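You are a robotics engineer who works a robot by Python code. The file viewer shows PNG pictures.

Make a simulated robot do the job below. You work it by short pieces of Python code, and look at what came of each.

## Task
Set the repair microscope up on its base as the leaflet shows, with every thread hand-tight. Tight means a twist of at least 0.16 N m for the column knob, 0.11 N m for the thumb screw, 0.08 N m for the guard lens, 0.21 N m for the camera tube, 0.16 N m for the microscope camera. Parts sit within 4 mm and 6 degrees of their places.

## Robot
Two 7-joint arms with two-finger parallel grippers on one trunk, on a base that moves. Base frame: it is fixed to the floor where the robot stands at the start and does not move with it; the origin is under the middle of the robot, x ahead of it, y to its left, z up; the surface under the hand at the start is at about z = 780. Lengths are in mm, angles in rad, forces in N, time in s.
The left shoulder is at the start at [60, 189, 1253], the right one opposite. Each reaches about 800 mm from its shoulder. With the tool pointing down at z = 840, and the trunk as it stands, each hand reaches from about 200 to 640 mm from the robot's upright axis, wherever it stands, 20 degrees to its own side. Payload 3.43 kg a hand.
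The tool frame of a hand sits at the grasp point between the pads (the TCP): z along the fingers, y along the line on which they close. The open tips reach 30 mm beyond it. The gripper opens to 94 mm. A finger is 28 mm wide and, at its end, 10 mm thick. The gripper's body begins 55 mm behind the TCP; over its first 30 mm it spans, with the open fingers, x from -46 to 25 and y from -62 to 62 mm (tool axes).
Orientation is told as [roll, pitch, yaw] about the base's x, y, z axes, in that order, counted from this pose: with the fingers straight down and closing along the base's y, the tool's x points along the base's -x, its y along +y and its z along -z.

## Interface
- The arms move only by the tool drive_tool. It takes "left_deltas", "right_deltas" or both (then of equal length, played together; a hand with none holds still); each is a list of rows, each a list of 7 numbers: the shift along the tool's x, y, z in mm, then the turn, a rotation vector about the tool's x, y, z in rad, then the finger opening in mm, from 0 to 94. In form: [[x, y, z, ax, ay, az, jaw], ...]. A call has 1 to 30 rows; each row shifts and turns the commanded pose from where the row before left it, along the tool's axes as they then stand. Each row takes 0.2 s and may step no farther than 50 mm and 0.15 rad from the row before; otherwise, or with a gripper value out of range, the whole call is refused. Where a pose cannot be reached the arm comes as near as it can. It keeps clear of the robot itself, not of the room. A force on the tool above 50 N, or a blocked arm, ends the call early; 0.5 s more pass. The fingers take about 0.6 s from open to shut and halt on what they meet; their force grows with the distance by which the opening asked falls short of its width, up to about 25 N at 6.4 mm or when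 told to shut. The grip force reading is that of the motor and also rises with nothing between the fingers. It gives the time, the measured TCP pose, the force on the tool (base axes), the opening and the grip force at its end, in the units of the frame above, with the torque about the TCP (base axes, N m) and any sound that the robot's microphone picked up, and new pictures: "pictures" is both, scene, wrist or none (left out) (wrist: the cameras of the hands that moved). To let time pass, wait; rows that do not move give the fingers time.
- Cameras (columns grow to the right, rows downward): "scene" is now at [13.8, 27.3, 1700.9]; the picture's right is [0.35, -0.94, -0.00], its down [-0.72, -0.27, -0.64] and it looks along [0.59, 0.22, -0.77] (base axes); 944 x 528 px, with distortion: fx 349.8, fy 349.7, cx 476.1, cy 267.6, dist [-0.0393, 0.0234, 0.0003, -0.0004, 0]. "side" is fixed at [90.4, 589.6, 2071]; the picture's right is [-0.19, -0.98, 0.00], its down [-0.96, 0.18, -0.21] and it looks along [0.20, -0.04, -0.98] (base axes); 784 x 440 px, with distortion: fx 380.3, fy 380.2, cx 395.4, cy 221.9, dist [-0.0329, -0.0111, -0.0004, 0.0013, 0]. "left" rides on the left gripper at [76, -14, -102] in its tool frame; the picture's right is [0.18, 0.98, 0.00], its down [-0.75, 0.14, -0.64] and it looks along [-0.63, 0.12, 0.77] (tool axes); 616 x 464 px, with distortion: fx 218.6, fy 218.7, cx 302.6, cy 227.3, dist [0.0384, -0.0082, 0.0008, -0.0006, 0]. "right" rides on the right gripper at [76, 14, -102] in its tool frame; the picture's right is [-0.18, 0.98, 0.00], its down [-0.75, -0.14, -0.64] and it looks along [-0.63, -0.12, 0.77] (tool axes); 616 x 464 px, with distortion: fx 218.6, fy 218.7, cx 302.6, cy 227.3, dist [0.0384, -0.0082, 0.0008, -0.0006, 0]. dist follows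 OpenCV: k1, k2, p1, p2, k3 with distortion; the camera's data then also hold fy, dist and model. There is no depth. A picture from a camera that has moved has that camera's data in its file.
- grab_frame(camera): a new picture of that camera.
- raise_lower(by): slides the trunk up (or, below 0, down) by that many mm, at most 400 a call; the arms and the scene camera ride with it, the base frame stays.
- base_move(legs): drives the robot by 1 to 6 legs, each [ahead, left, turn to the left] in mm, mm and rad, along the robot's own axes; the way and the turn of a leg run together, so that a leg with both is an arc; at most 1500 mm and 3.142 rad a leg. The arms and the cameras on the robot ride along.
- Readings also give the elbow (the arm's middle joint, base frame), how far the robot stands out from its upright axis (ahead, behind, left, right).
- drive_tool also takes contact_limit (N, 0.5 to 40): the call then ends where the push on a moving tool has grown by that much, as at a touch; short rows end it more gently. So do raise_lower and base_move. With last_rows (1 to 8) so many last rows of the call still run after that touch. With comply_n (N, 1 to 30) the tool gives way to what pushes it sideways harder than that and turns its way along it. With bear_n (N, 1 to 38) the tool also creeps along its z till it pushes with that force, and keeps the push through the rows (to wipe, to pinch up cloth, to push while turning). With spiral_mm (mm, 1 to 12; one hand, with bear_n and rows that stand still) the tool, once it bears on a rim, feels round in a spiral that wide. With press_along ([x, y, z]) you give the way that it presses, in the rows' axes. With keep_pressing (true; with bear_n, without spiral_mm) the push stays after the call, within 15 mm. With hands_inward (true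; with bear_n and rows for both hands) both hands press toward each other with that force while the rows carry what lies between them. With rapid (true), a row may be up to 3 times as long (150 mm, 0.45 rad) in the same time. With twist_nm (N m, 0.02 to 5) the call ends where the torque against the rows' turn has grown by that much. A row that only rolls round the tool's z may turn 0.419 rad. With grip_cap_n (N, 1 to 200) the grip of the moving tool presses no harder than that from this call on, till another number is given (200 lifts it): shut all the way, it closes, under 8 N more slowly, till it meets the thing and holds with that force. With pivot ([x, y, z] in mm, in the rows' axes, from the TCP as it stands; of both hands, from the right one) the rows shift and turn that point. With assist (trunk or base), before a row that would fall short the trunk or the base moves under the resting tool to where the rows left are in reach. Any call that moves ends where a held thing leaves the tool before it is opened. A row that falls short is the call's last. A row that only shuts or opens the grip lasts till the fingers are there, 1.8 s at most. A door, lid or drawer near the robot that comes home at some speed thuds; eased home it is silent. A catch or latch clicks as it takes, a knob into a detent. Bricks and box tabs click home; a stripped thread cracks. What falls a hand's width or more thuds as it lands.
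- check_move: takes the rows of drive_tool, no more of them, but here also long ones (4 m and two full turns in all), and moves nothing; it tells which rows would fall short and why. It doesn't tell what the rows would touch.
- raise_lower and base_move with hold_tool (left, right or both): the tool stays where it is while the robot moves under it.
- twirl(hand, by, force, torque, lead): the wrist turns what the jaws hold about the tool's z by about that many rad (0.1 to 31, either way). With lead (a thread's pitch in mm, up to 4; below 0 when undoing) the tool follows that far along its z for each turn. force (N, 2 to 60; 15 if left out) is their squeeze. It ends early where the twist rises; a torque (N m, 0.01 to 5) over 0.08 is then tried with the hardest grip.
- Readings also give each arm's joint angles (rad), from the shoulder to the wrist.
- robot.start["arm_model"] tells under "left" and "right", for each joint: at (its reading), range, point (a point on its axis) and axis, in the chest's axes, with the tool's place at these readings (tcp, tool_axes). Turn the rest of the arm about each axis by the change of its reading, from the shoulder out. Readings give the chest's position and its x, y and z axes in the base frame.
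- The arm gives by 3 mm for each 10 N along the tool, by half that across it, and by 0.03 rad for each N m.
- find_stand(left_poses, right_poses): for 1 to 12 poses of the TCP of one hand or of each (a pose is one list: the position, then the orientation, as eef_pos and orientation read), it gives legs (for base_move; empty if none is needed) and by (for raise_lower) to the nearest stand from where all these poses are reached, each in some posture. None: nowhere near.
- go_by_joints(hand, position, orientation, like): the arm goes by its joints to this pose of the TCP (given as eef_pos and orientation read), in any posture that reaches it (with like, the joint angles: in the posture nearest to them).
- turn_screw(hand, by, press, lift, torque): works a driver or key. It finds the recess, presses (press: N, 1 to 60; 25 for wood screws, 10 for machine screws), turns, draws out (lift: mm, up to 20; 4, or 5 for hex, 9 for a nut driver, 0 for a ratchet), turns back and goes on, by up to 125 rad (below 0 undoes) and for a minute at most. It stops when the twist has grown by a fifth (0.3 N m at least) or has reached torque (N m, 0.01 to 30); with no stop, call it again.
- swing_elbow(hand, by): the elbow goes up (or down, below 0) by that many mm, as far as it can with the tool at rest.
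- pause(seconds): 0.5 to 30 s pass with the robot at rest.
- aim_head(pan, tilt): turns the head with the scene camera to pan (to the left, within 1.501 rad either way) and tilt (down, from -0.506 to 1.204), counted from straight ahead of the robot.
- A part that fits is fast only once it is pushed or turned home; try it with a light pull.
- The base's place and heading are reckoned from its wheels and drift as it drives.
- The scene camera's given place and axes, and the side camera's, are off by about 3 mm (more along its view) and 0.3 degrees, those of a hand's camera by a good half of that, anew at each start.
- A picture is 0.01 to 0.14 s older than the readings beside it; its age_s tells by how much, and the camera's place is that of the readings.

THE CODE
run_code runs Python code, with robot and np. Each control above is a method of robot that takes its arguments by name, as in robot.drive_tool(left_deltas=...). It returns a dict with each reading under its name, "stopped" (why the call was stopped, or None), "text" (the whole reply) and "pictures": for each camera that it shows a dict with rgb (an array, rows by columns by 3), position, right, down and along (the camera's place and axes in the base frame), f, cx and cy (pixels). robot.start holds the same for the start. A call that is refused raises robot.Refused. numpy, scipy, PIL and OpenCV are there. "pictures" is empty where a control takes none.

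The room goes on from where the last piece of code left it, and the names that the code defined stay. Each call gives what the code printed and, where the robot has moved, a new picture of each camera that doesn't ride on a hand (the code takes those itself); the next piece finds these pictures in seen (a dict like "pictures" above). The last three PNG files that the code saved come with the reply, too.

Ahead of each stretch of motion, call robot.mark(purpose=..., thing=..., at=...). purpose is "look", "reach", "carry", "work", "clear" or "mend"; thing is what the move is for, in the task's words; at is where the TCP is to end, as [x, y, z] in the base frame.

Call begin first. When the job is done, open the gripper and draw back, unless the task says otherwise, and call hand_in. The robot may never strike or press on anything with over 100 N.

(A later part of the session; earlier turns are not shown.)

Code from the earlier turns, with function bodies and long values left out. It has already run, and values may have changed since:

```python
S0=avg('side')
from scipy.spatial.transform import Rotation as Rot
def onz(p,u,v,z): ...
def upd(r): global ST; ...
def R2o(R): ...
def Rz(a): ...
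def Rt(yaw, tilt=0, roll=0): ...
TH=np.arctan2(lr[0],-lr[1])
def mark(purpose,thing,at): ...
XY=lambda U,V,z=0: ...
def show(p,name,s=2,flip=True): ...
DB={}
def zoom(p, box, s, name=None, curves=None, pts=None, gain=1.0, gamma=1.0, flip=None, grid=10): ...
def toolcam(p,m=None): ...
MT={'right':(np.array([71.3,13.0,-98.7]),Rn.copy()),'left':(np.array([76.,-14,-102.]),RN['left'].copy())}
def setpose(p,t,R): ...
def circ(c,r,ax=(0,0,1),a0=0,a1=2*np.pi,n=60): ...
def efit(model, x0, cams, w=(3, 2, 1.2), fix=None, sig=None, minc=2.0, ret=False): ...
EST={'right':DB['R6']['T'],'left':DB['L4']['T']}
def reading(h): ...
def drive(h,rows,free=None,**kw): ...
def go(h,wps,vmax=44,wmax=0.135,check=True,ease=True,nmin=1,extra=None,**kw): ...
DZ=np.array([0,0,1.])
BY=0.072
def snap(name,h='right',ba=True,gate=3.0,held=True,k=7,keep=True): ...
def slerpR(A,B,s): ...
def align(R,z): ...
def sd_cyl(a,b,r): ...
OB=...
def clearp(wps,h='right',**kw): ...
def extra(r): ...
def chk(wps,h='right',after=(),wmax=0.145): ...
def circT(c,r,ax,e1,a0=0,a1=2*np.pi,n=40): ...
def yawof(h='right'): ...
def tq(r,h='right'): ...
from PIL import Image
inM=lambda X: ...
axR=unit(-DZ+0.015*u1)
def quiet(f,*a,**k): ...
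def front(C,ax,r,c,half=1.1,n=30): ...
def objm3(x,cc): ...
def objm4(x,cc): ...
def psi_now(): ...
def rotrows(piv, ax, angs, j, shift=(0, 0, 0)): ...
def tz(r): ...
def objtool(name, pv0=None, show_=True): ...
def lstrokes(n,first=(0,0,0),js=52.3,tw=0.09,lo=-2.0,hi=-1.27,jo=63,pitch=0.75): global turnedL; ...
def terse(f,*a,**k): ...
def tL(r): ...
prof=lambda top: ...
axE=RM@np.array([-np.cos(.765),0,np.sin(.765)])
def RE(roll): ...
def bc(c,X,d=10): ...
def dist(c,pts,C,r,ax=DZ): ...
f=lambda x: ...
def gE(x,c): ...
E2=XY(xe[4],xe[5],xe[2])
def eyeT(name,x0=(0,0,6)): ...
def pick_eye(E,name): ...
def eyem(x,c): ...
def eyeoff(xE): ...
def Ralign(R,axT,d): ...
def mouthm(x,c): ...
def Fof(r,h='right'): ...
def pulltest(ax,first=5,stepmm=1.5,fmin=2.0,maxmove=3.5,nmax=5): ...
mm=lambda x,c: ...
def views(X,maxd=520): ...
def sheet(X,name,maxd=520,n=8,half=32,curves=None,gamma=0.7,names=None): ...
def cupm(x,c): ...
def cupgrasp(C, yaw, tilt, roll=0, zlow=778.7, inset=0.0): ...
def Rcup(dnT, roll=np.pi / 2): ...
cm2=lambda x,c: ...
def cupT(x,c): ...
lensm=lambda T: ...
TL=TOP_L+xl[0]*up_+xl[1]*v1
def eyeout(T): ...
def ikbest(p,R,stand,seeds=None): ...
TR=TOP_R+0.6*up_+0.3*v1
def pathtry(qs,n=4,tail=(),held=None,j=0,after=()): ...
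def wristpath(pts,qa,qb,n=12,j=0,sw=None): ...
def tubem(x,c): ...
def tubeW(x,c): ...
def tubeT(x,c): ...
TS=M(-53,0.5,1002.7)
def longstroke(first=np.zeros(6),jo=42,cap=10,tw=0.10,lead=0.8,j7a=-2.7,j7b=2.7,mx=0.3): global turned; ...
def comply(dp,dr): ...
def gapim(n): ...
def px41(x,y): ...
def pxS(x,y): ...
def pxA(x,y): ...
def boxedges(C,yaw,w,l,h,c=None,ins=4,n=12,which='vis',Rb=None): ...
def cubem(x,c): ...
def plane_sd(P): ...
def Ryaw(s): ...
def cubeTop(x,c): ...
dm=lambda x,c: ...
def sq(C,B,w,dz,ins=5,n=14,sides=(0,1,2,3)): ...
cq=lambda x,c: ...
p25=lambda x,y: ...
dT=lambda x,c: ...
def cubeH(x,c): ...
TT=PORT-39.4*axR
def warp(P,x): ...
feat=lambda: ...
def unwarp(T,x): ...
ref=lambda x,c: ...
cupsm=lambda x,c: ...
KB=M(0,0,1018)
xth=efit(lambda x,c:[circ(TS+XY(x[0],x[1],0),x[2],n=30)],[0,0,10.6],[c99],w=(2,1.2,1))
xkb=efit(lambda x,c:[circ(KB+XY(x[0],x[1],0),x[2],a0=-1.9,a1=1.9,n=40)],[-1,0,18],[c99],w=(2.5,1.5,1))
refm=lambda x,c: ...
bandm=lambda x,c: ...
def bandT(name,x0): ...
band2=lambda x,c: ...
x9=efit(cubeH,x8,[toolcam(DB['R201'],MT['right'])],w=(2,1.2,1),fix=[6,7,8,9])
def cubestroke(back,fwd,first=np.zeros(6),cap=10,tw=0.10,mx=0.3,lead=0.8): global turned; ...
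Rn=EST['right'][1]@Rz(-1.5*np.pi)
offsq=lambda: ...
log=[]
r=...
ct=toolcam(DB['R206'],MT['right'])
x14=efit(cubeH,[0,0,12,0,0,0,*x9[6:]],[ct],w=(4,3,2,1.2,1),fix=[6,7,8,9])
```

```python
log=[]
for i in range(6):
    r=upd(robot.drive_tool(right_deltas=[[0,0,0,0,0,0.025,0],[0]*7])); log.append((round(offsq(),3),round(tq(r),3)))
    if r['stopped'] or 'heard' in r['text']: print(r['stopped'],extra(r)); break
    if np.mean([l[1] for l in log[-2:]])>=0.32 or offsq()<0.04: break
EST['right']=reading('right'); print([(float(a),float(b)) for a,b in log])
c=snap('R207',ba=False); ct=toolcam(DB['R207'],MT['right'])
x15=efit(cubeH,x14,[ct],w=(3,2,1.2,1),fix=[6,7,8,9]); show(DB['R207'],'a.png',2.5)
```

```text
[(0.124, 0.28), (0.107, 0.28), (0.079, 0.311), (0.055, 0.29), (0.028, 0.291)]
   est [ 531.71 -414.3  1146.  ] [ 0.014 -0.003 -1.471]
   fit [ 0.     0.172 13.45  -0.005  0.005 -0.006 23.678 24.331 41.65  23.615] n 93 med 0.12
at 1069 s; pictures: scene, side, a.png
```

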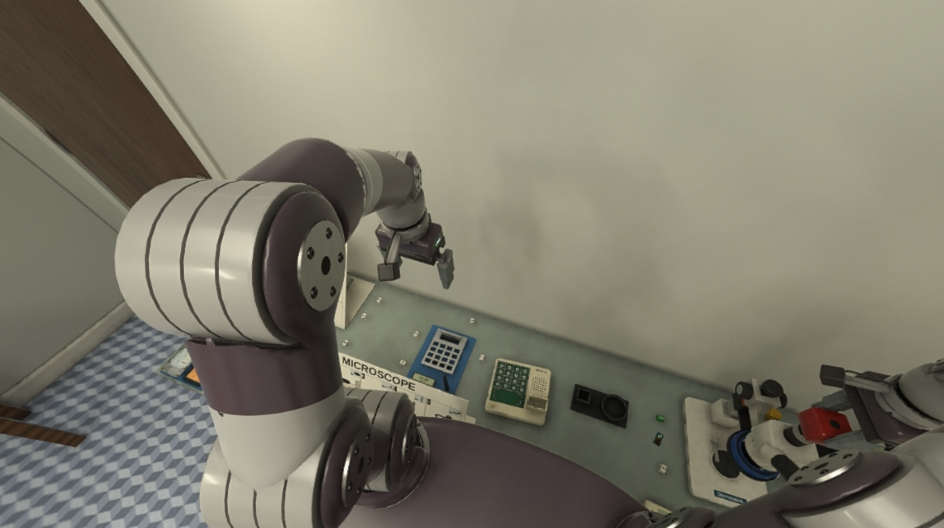

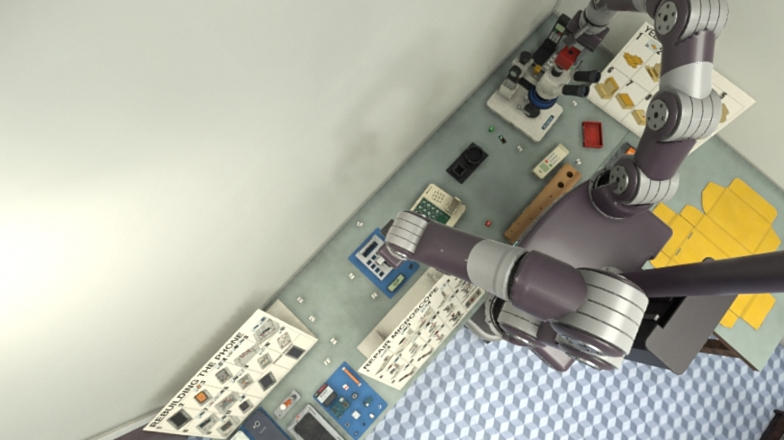

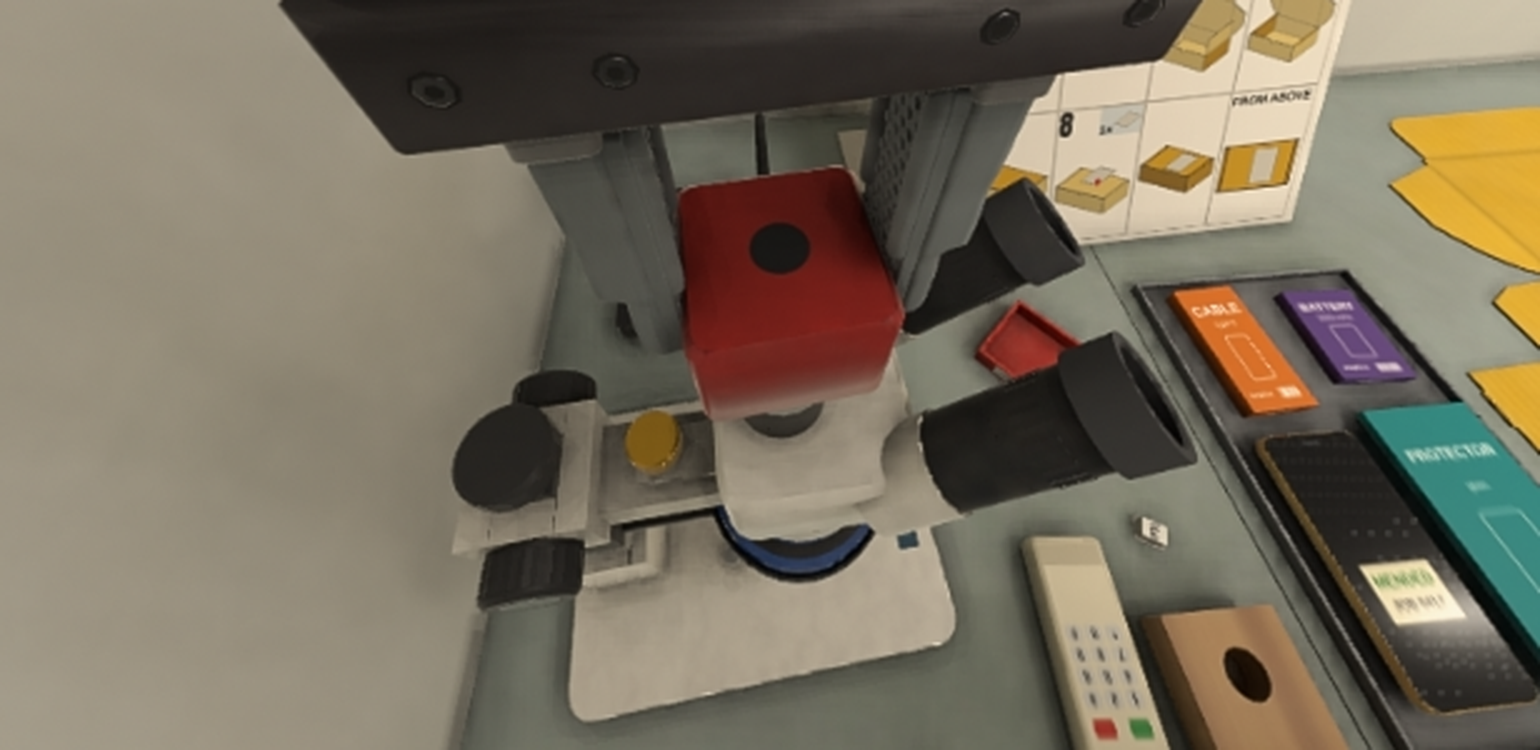

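```python
OB['cubeOn']=sd_cyl(TT+2*axR,TT-47*axR,35)
t,R=EST['right']; w1=t-axR*34
mark('clear','microscope camera',w1)
r=drive('right',[[0,0,0,0,0,0,76]])
r=go('right',[(w1,R,80)],vmax=18); print(r['stopped'],extra(r),'twist free',tq(r))
c=snap('R208',ba=False); show(DB['R208'],'a.png',2.5)
Rend=Rt(TH-np.pi/2+BY,0.5); Pend=XY(520,-175,1100)
wp=[(w1+XY(-3,70,10),slerpR(R,Rend,0.2),80),(Pend,Rend,80)]
cl=clearp(wp); ok=chk(wp)
if ok and cl>8 and not r['stopped']:
    mark('clear','microscope camera',Pend)
    r=go('right',wp,vmax=36); print(r['stopped'],extra(r))
    c=snap('R209',ba=False); show(DB['R209'],'b.png',2.5)
```

```text
right t 1070.0 uvz [ 534.5 -416.  1144.9] ori [ 0.013 -0.004 -1.48 ] F [-0.7  0.8  0. ] T [0.04 0.01 0.01] w 76.3 g 0.2 q [0.76 0.5  0.42 1.48 0.01 0.73 0.72] chest 1317.5 
   >> stops so far: 3, the hardest at 74 N
   read-pred [ 2.8 -1.7 -1.1] [-1.  1. -9.]
right t 1071.3 uvz [ 530.4 -415.2 1179.6] ori [ 0.012 -0.001 -1.479] F [ 0.3 -0.8 -0.8] T [-0.02  0.   -0.03] w 80.6 g 0.0 q [0.76 0.44 0.38 1.49 0.01 0.81 0.72] chest 1317.5 
   >> stops so far: 3, the hardest at 74 N
   read-pred [-0.8 -0.9 -0.4] [ 2.  2. -8.]
None [] twist free -0.029731843433860806
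   est [ 531.01 -414.56 1179.9 ] [ 0.013 -0.003 -1.473]
   clear: [(('fingers', 'cubeOn'), 16.7, 0), (('fingers', 'tubeOn'), 65.6, 0), (('fingers', 'cupL'), 66.6, 0), (('fingers', 'eyeL'), 70.6, 0)]
  rows 7 k 1 every row is in reach
right t 1073.6 uvz [ 521.2 -175.  1097.3] ori [ 0.002 -0.503 -1.505] F [ 1.2 -0.1 -0.7] T [ 0.02 -0.01 -0.03] w 80.6 g 0.1 q [-0.13  0.09  1.01  1.67 -0.94  0.64  2.49] chest 1316.5 
   >> stops so far: 3, the hardest at 74 N
   read-pred [ 1.2 -0.  -2.7] [-3. -2. -5.]
None []
   est [ 520.61 -175.02 1098.65] [ 0.001 -0.501 -1.502]
at 1074 s; pictures: scene, side, a.png, b.png
```

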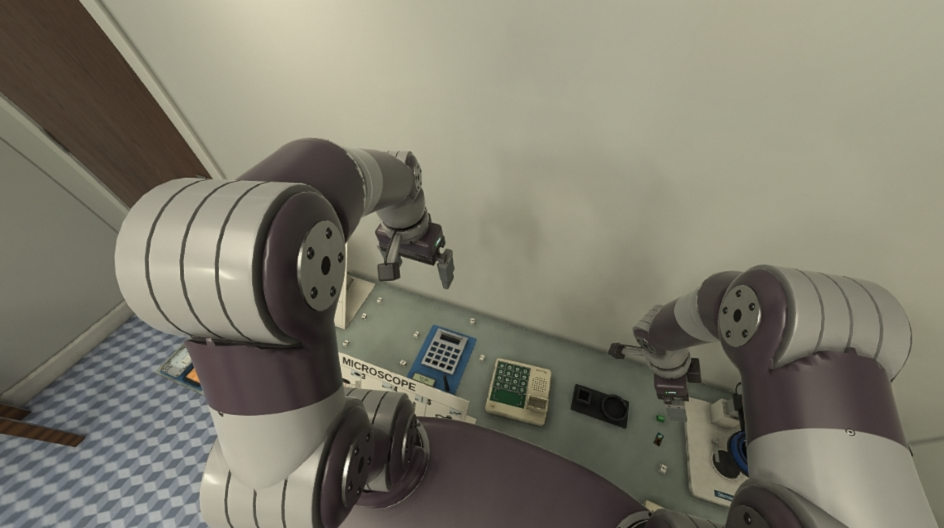

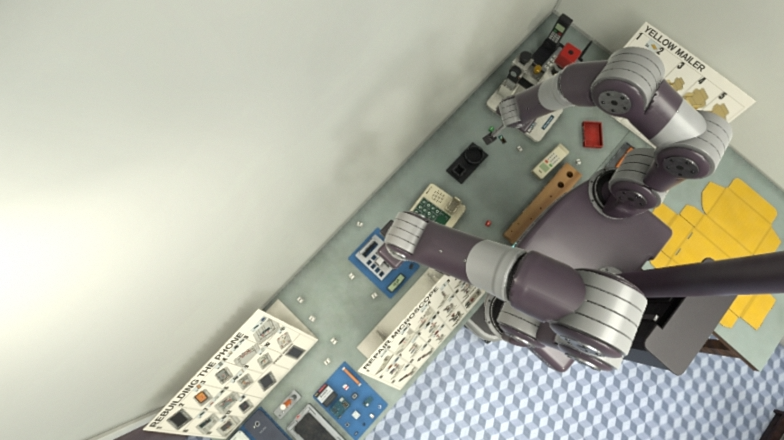

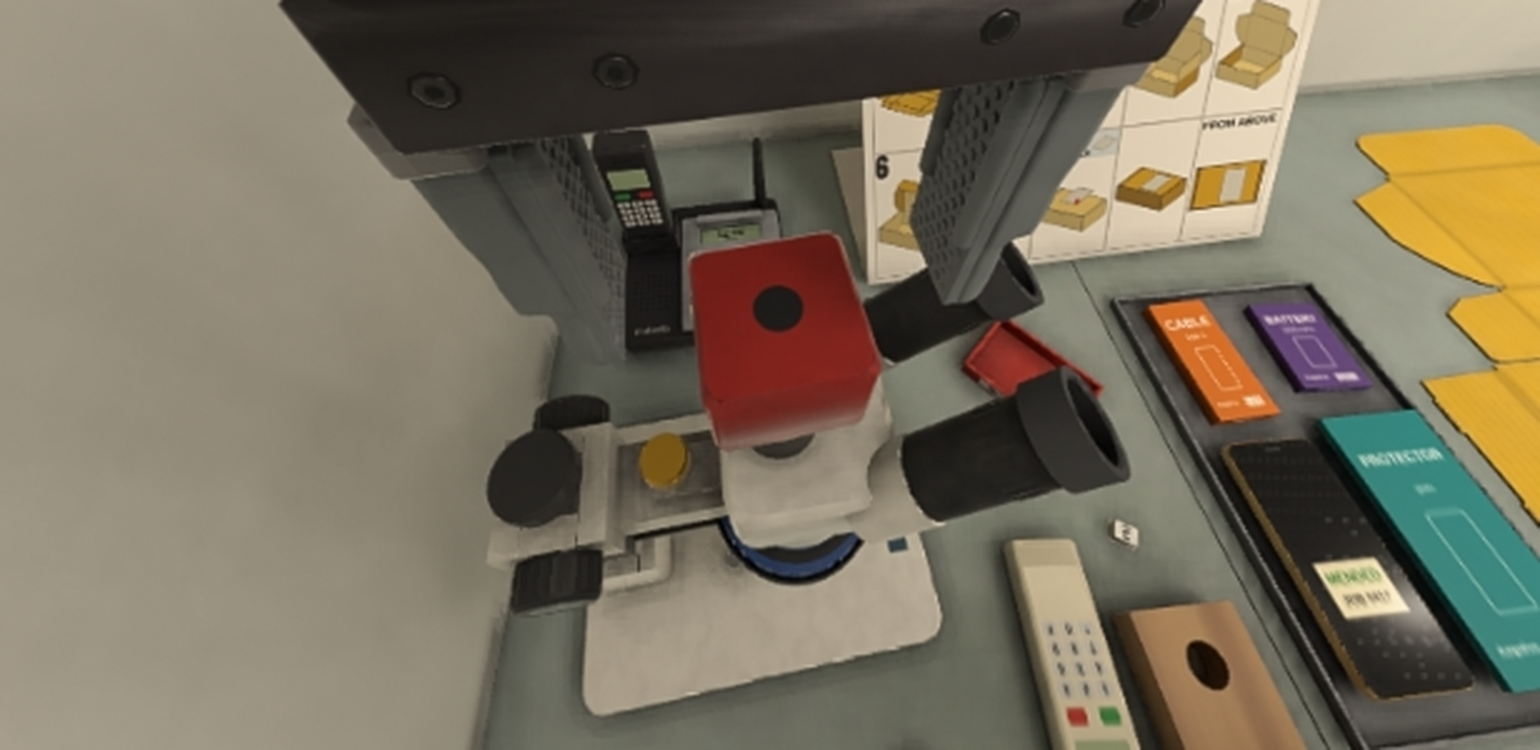

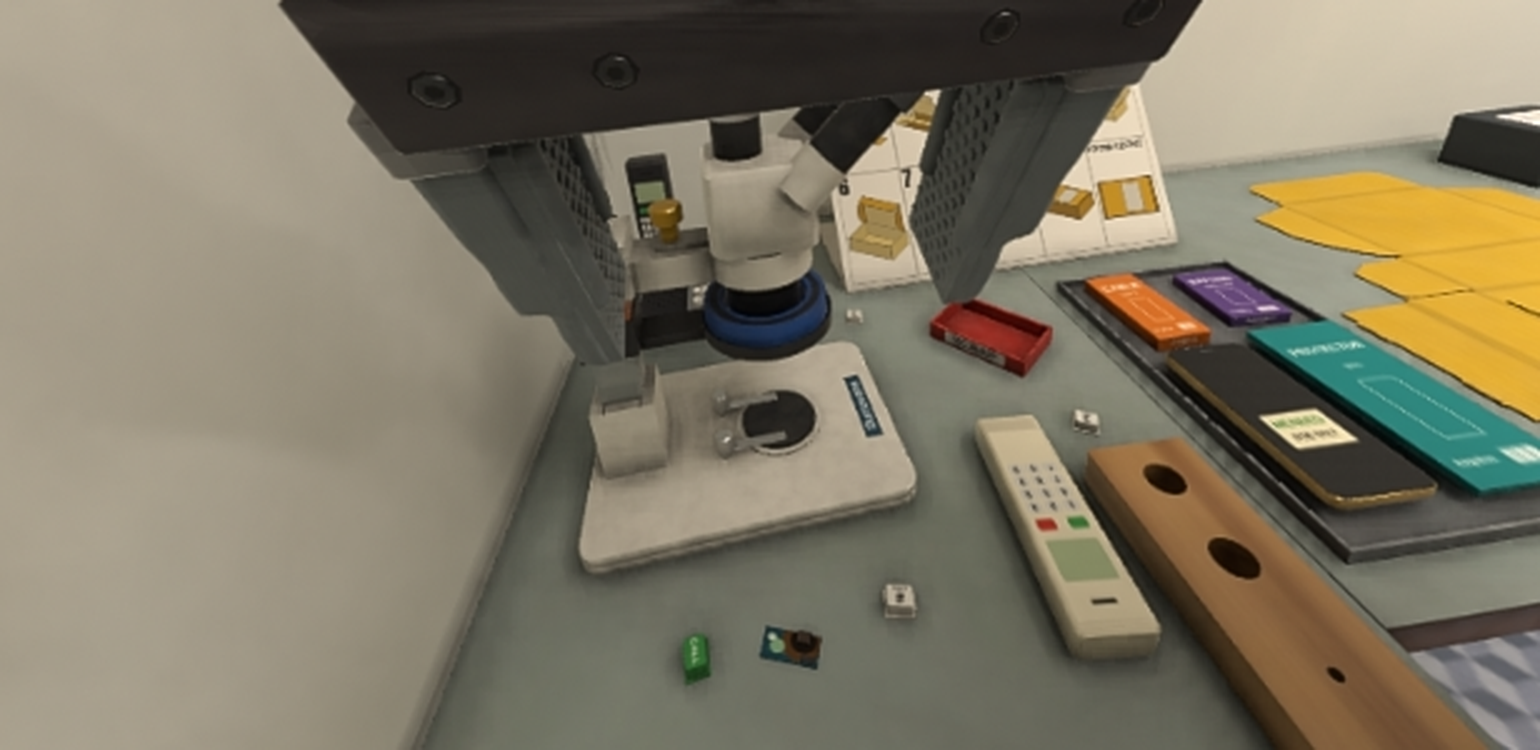

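```python
c=DB['R208']['c']
anch=lambda:[circ(np.r_[E2[:2],804.6],11.45,n=30),circ(TS+XY(xth[0],xth[1],0),xth[2],n=30),circ(KB+XY(xkb[0],xkb[1],0),xkb[2],a0=-1.9,a1=1.9,n=40),circ(TT-45.2*axR,7.33,-axR,n=30)]
xw=efit(lambda x,c:[warp(f,x) for f in anch()],[0,0,0,0],[c],w=(4,3,2,1.2,1))
setpose(DB['R208'],*unwarp(DB['R208']['T'],xw)); c=DB['R208']['c']
def cupsY(x,c,both=False):
    out=[]
    for T in ((TL,TR) if both else (TL,)):
        C=(T+x[1]*axE-TT)@Rz(x[0]).T+TT; ax=Rz(x[0])@axE
        out+=[circT(C+10.5*ax,18.5,ax,DZ,n=50),front(C-6.3*ax,ax,18.5,c,1.2,24)]
    return out
xy8=efit(cupsY,[-0.03,0],[c],w=(4,3,2,1.2,1))
xy99=efit(lambda x,c:cupsY(x,c,True),[-0.03,0],[DB['R199']['c']],w=(4,3,2,1.2,1))
for nm,x in (('now',xy8),('before camera',xy99)):
    mid=((TL+TR)/2+x[1]*axE-TT)@Rz(x[0]).T+TT; m=inM(mid); s=inM(TT); print(nm,'eyepiece midpoint',np.round(m,1),'head yaw deg',round(np.degrees(np.arctan2(s[1]-m[1],s[0]-m[0])),1))
cq2=lambda x,c:sq(TT-45.2*axR,align(Rz(x[0])@np.diag([1,-1,-1.]),axR)@np.diag([1,-1,-1.]),x[1],-0.8,sides=(0,2,3))
xc=efit(cq2,[TH+BY+.03,48],[c],w=(3,2,1.2,1)); print('cube yaw to base deg',np.degrees(xc[0]-TH-BY))
zoom(c,(150,60,440,215),5,'a.png',gamma=0.7,grid=50,curves=cupsY(xy8,c)+anch()+cq2(xc,c))
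sd=robot.grab_frame(camera='side'); sd=sd['pictures']['side'] if 'pictures' in sd else sd
Image.fromarray(np.vstack([S0['rgb'],sd['rgb']])).resize((1568,1760),Image.BICUBIC).save('b.png')
zoom(DB['R209']['c'],(250,110,400,260),7,'c.png',gamma=0.7,grid=50)
```

```text
fit [-0.074 -0.479  1.793  0.011] n 122 med 0.14
   fit [-0.031 -0.783] n 59 med 0.15
   fit [-0.025 -0.8  ] n 89 med 0.32
now eyepiece midpoint [-204.2    2.1 1074.4] head yaw deg -0.8
before camera eyepiece midpoint [-204.2    1.6 1074.4] head yaw deg -0.4
   fit [ 0.794 47.894] n 30 med 0.31
cube yaw to base deg 4.8039895065335365
at 1074 s; pictures: a.png, b.png, c.png
```

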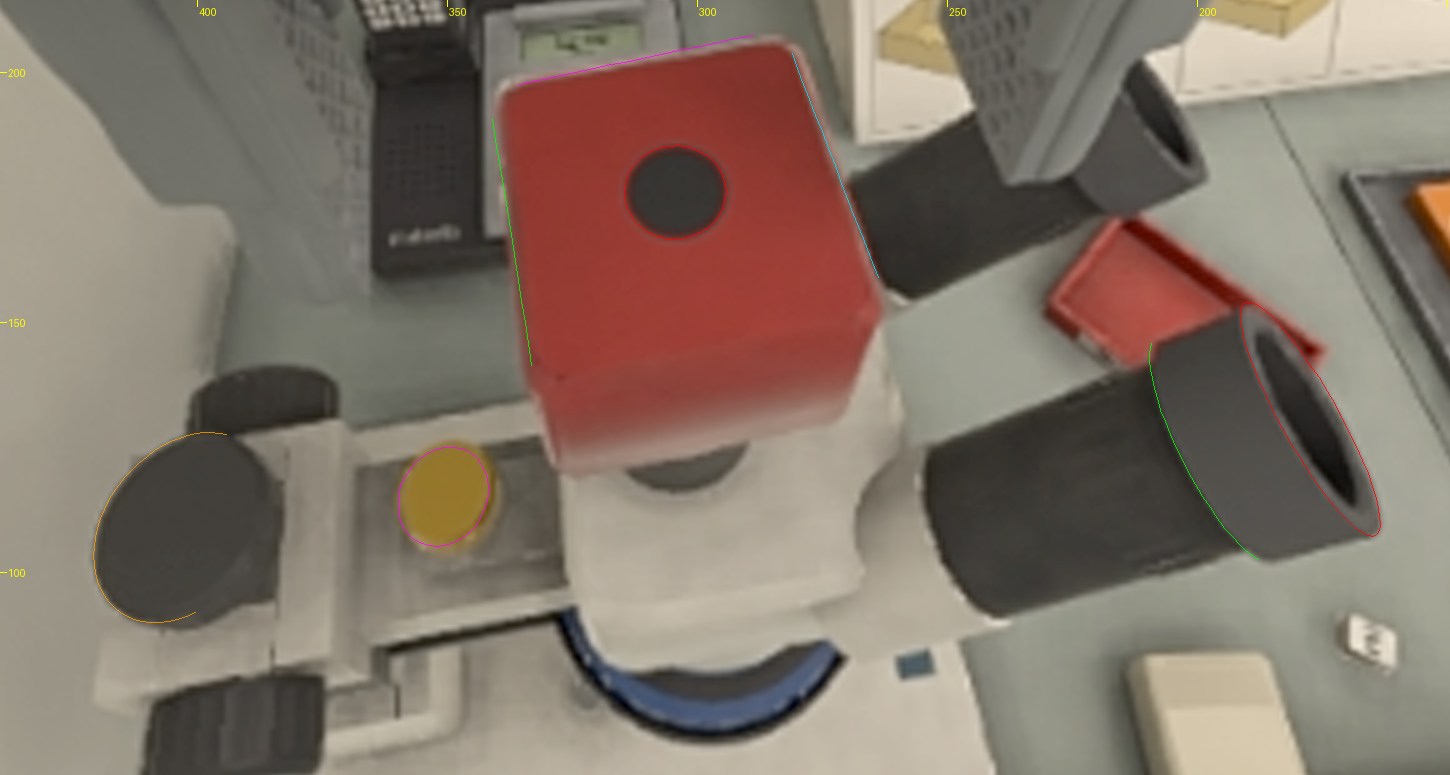

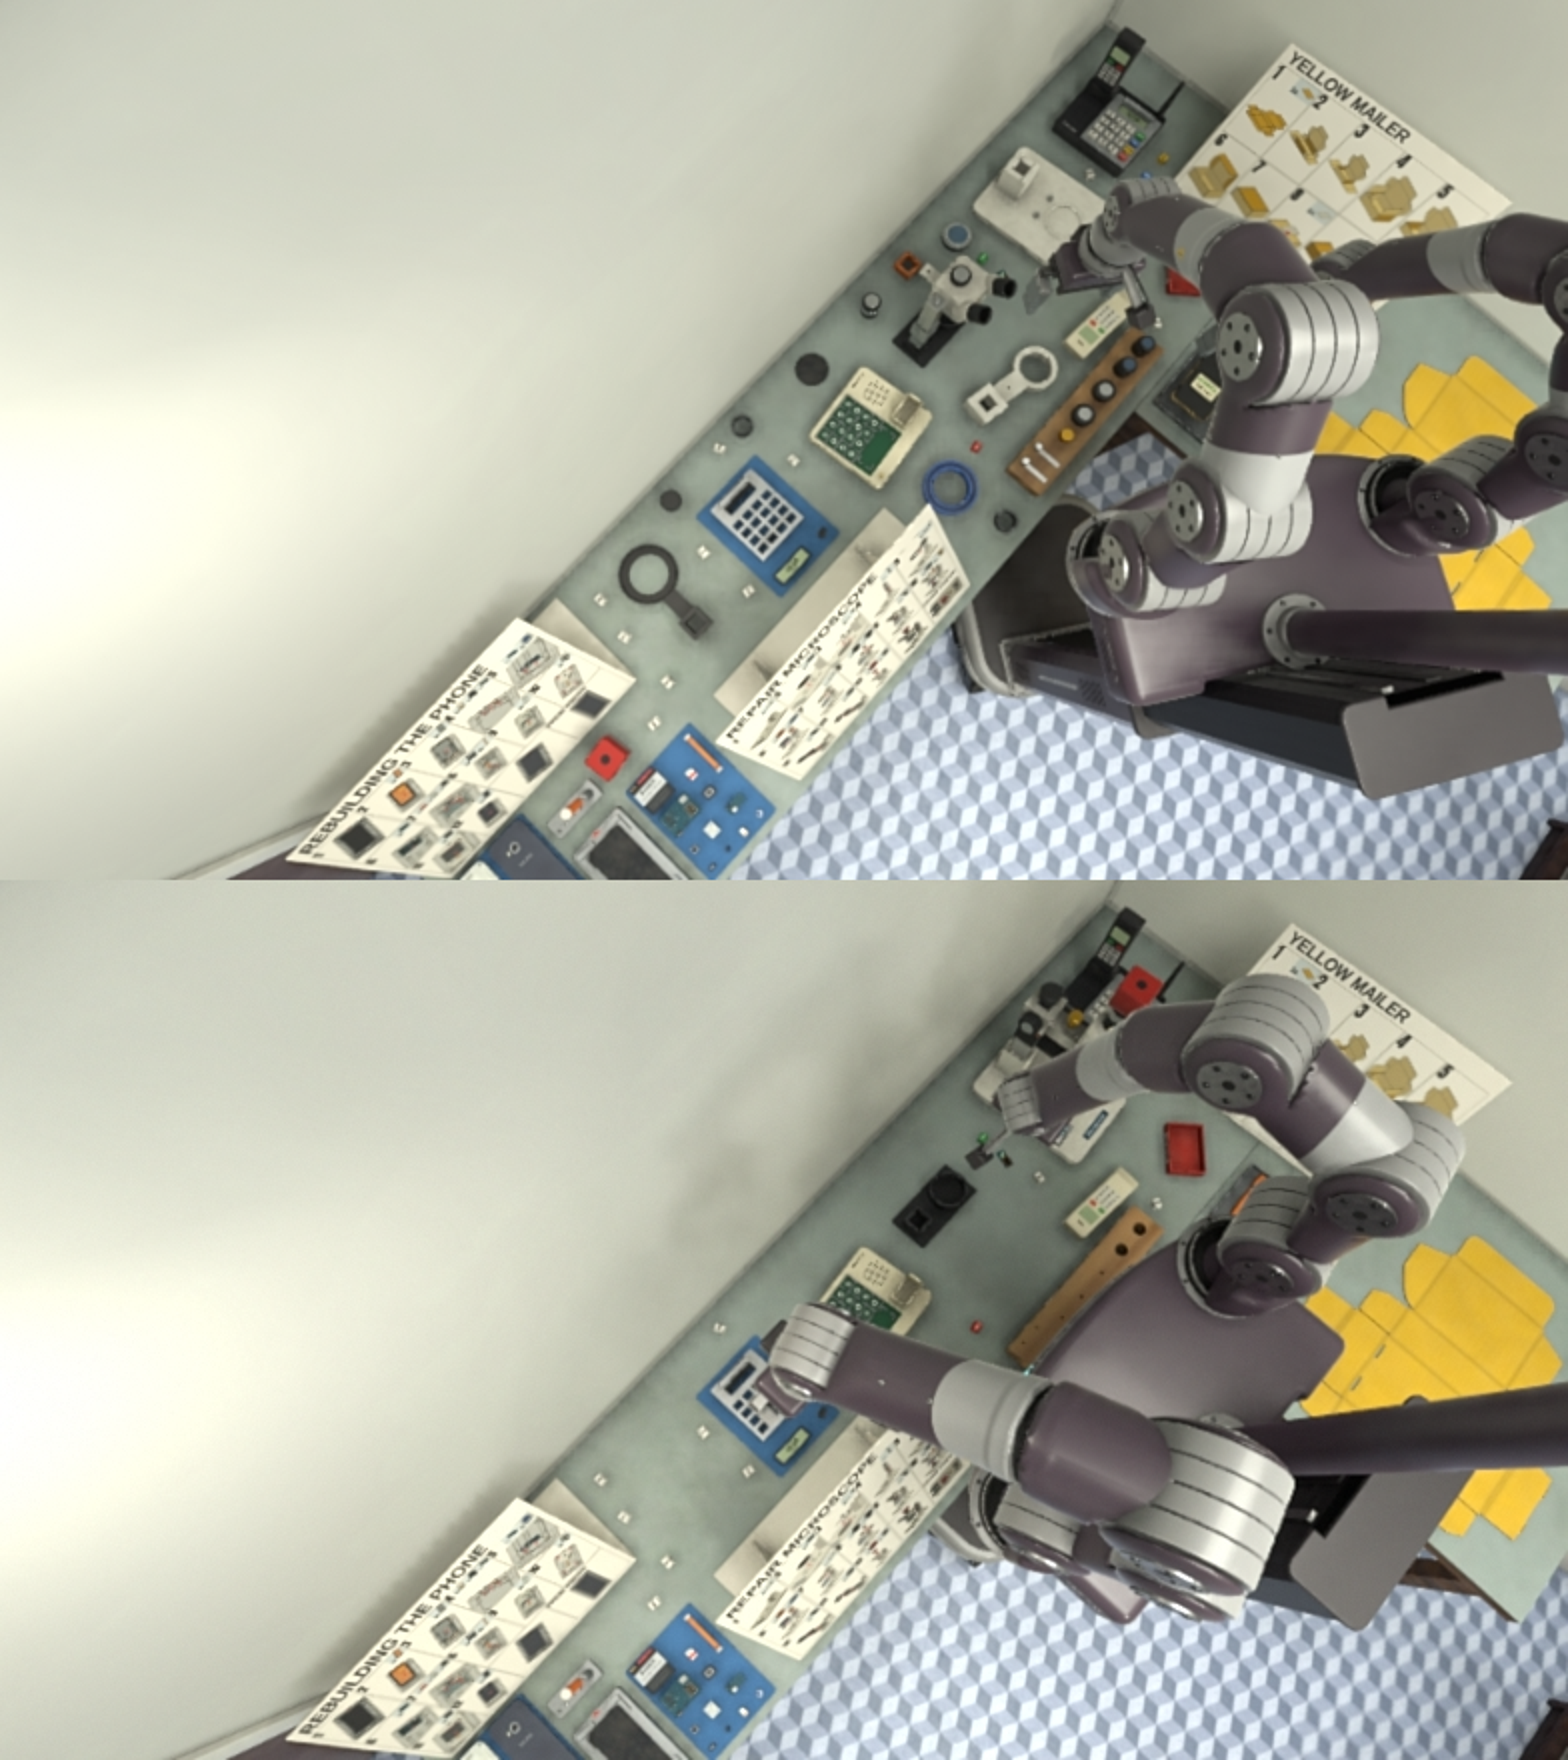

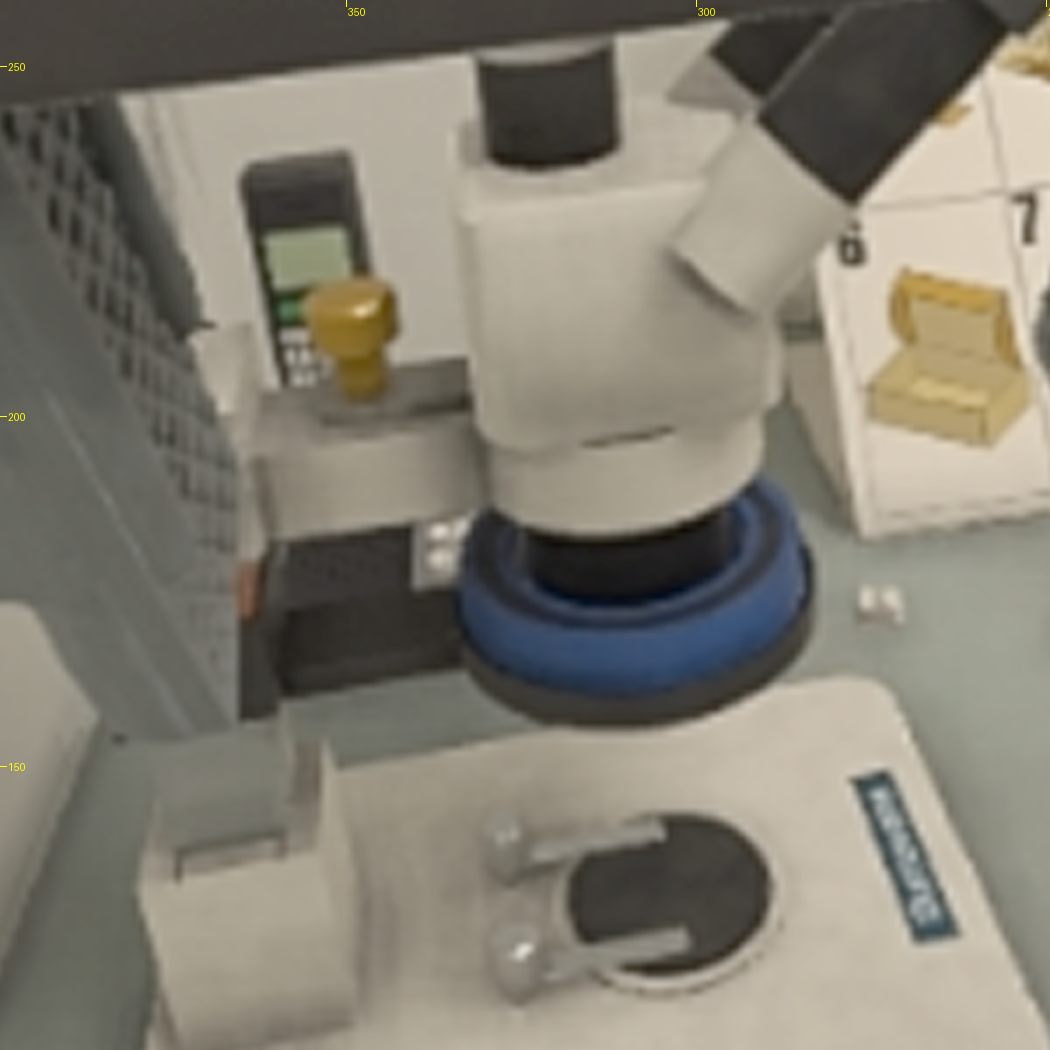

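```python
ct=toolcam(DB['R208'],MT['right'])
xd=efit(dT,[0,0,47],[ct],w=(4,3,2,1.2,1))
xk=efit(cubeH,[*xd,0,0,0,*x9[6:]],[ct],w=(3,2,1.2,1),fix=[6,7,8,9])
t8,R8_=DB['R208']['T']; Rc=R8_@Rot.from_rotvec(xk[3:6]).as_matrix()
yc=np.arctan2(Rc[1,1],Rc[0,1]); offd=lambda y:np.degrees(((y-TH-BY+np.pi/4)%(np.pi/2))-np.pi/4)
print('cube to base frame deg',offd(yc),' cube top',np.round(inM(t8+R8_@xk[:3]),1))
c=DB['R208']['c']
p5=lambda x,y:(149.5+(1450-x)/5,59.5+(775-y)/5)
for nm,a,b,z in (('arm beam lower edge',(385,648),(560,611),945),('cube far edge',(530,84),(750,37),1131.5),('cube near edge',(585,378),(850,324),1131.5),('head near edge',(620,622),(830,584),1030)):
    d=onz(c,*p5(*b),z)-onz(c,*p5(*a),z); print(nm,round(offd(np.arctan2(d[1],d[0])),1))
zoom(ct,(245,105,360,220),8,'a.png',gamma=0.7,curves=[(cv,1) for cv in cubeH(xk,ct)])
```

```text
fit [-1.521  0.401 47.922] n 36 med 0.05
   fit [-1.369  0.455 47.62  -0.023  0.009 -0.019 23.678 24.331 41.65  23.615] n 99 med 0.09
cube to base frame deg 2.009976304442684  cube top [-109.7   -0.1 1130.5]
arm beam lower edge 0.3
cube far edge 4.4
cube near edge 1.6
head near edge -0.9
at 1074 s; pictures: a.png
```

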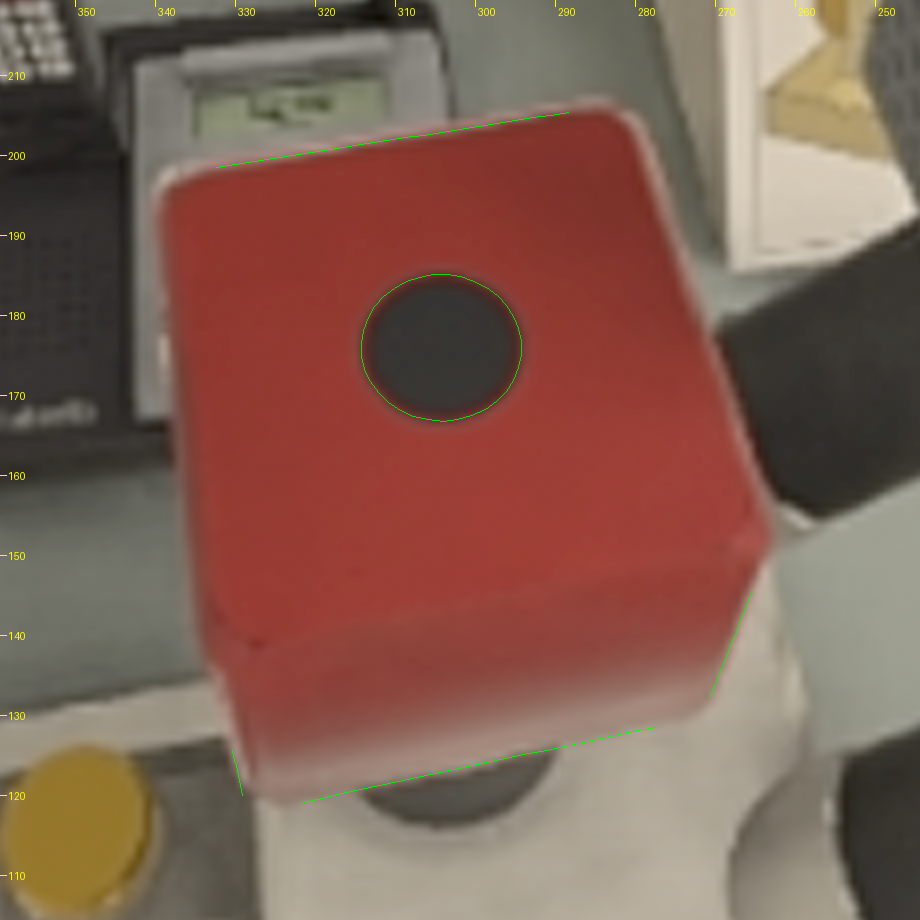

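Request:
hand_in()

```text
Handed in.
```

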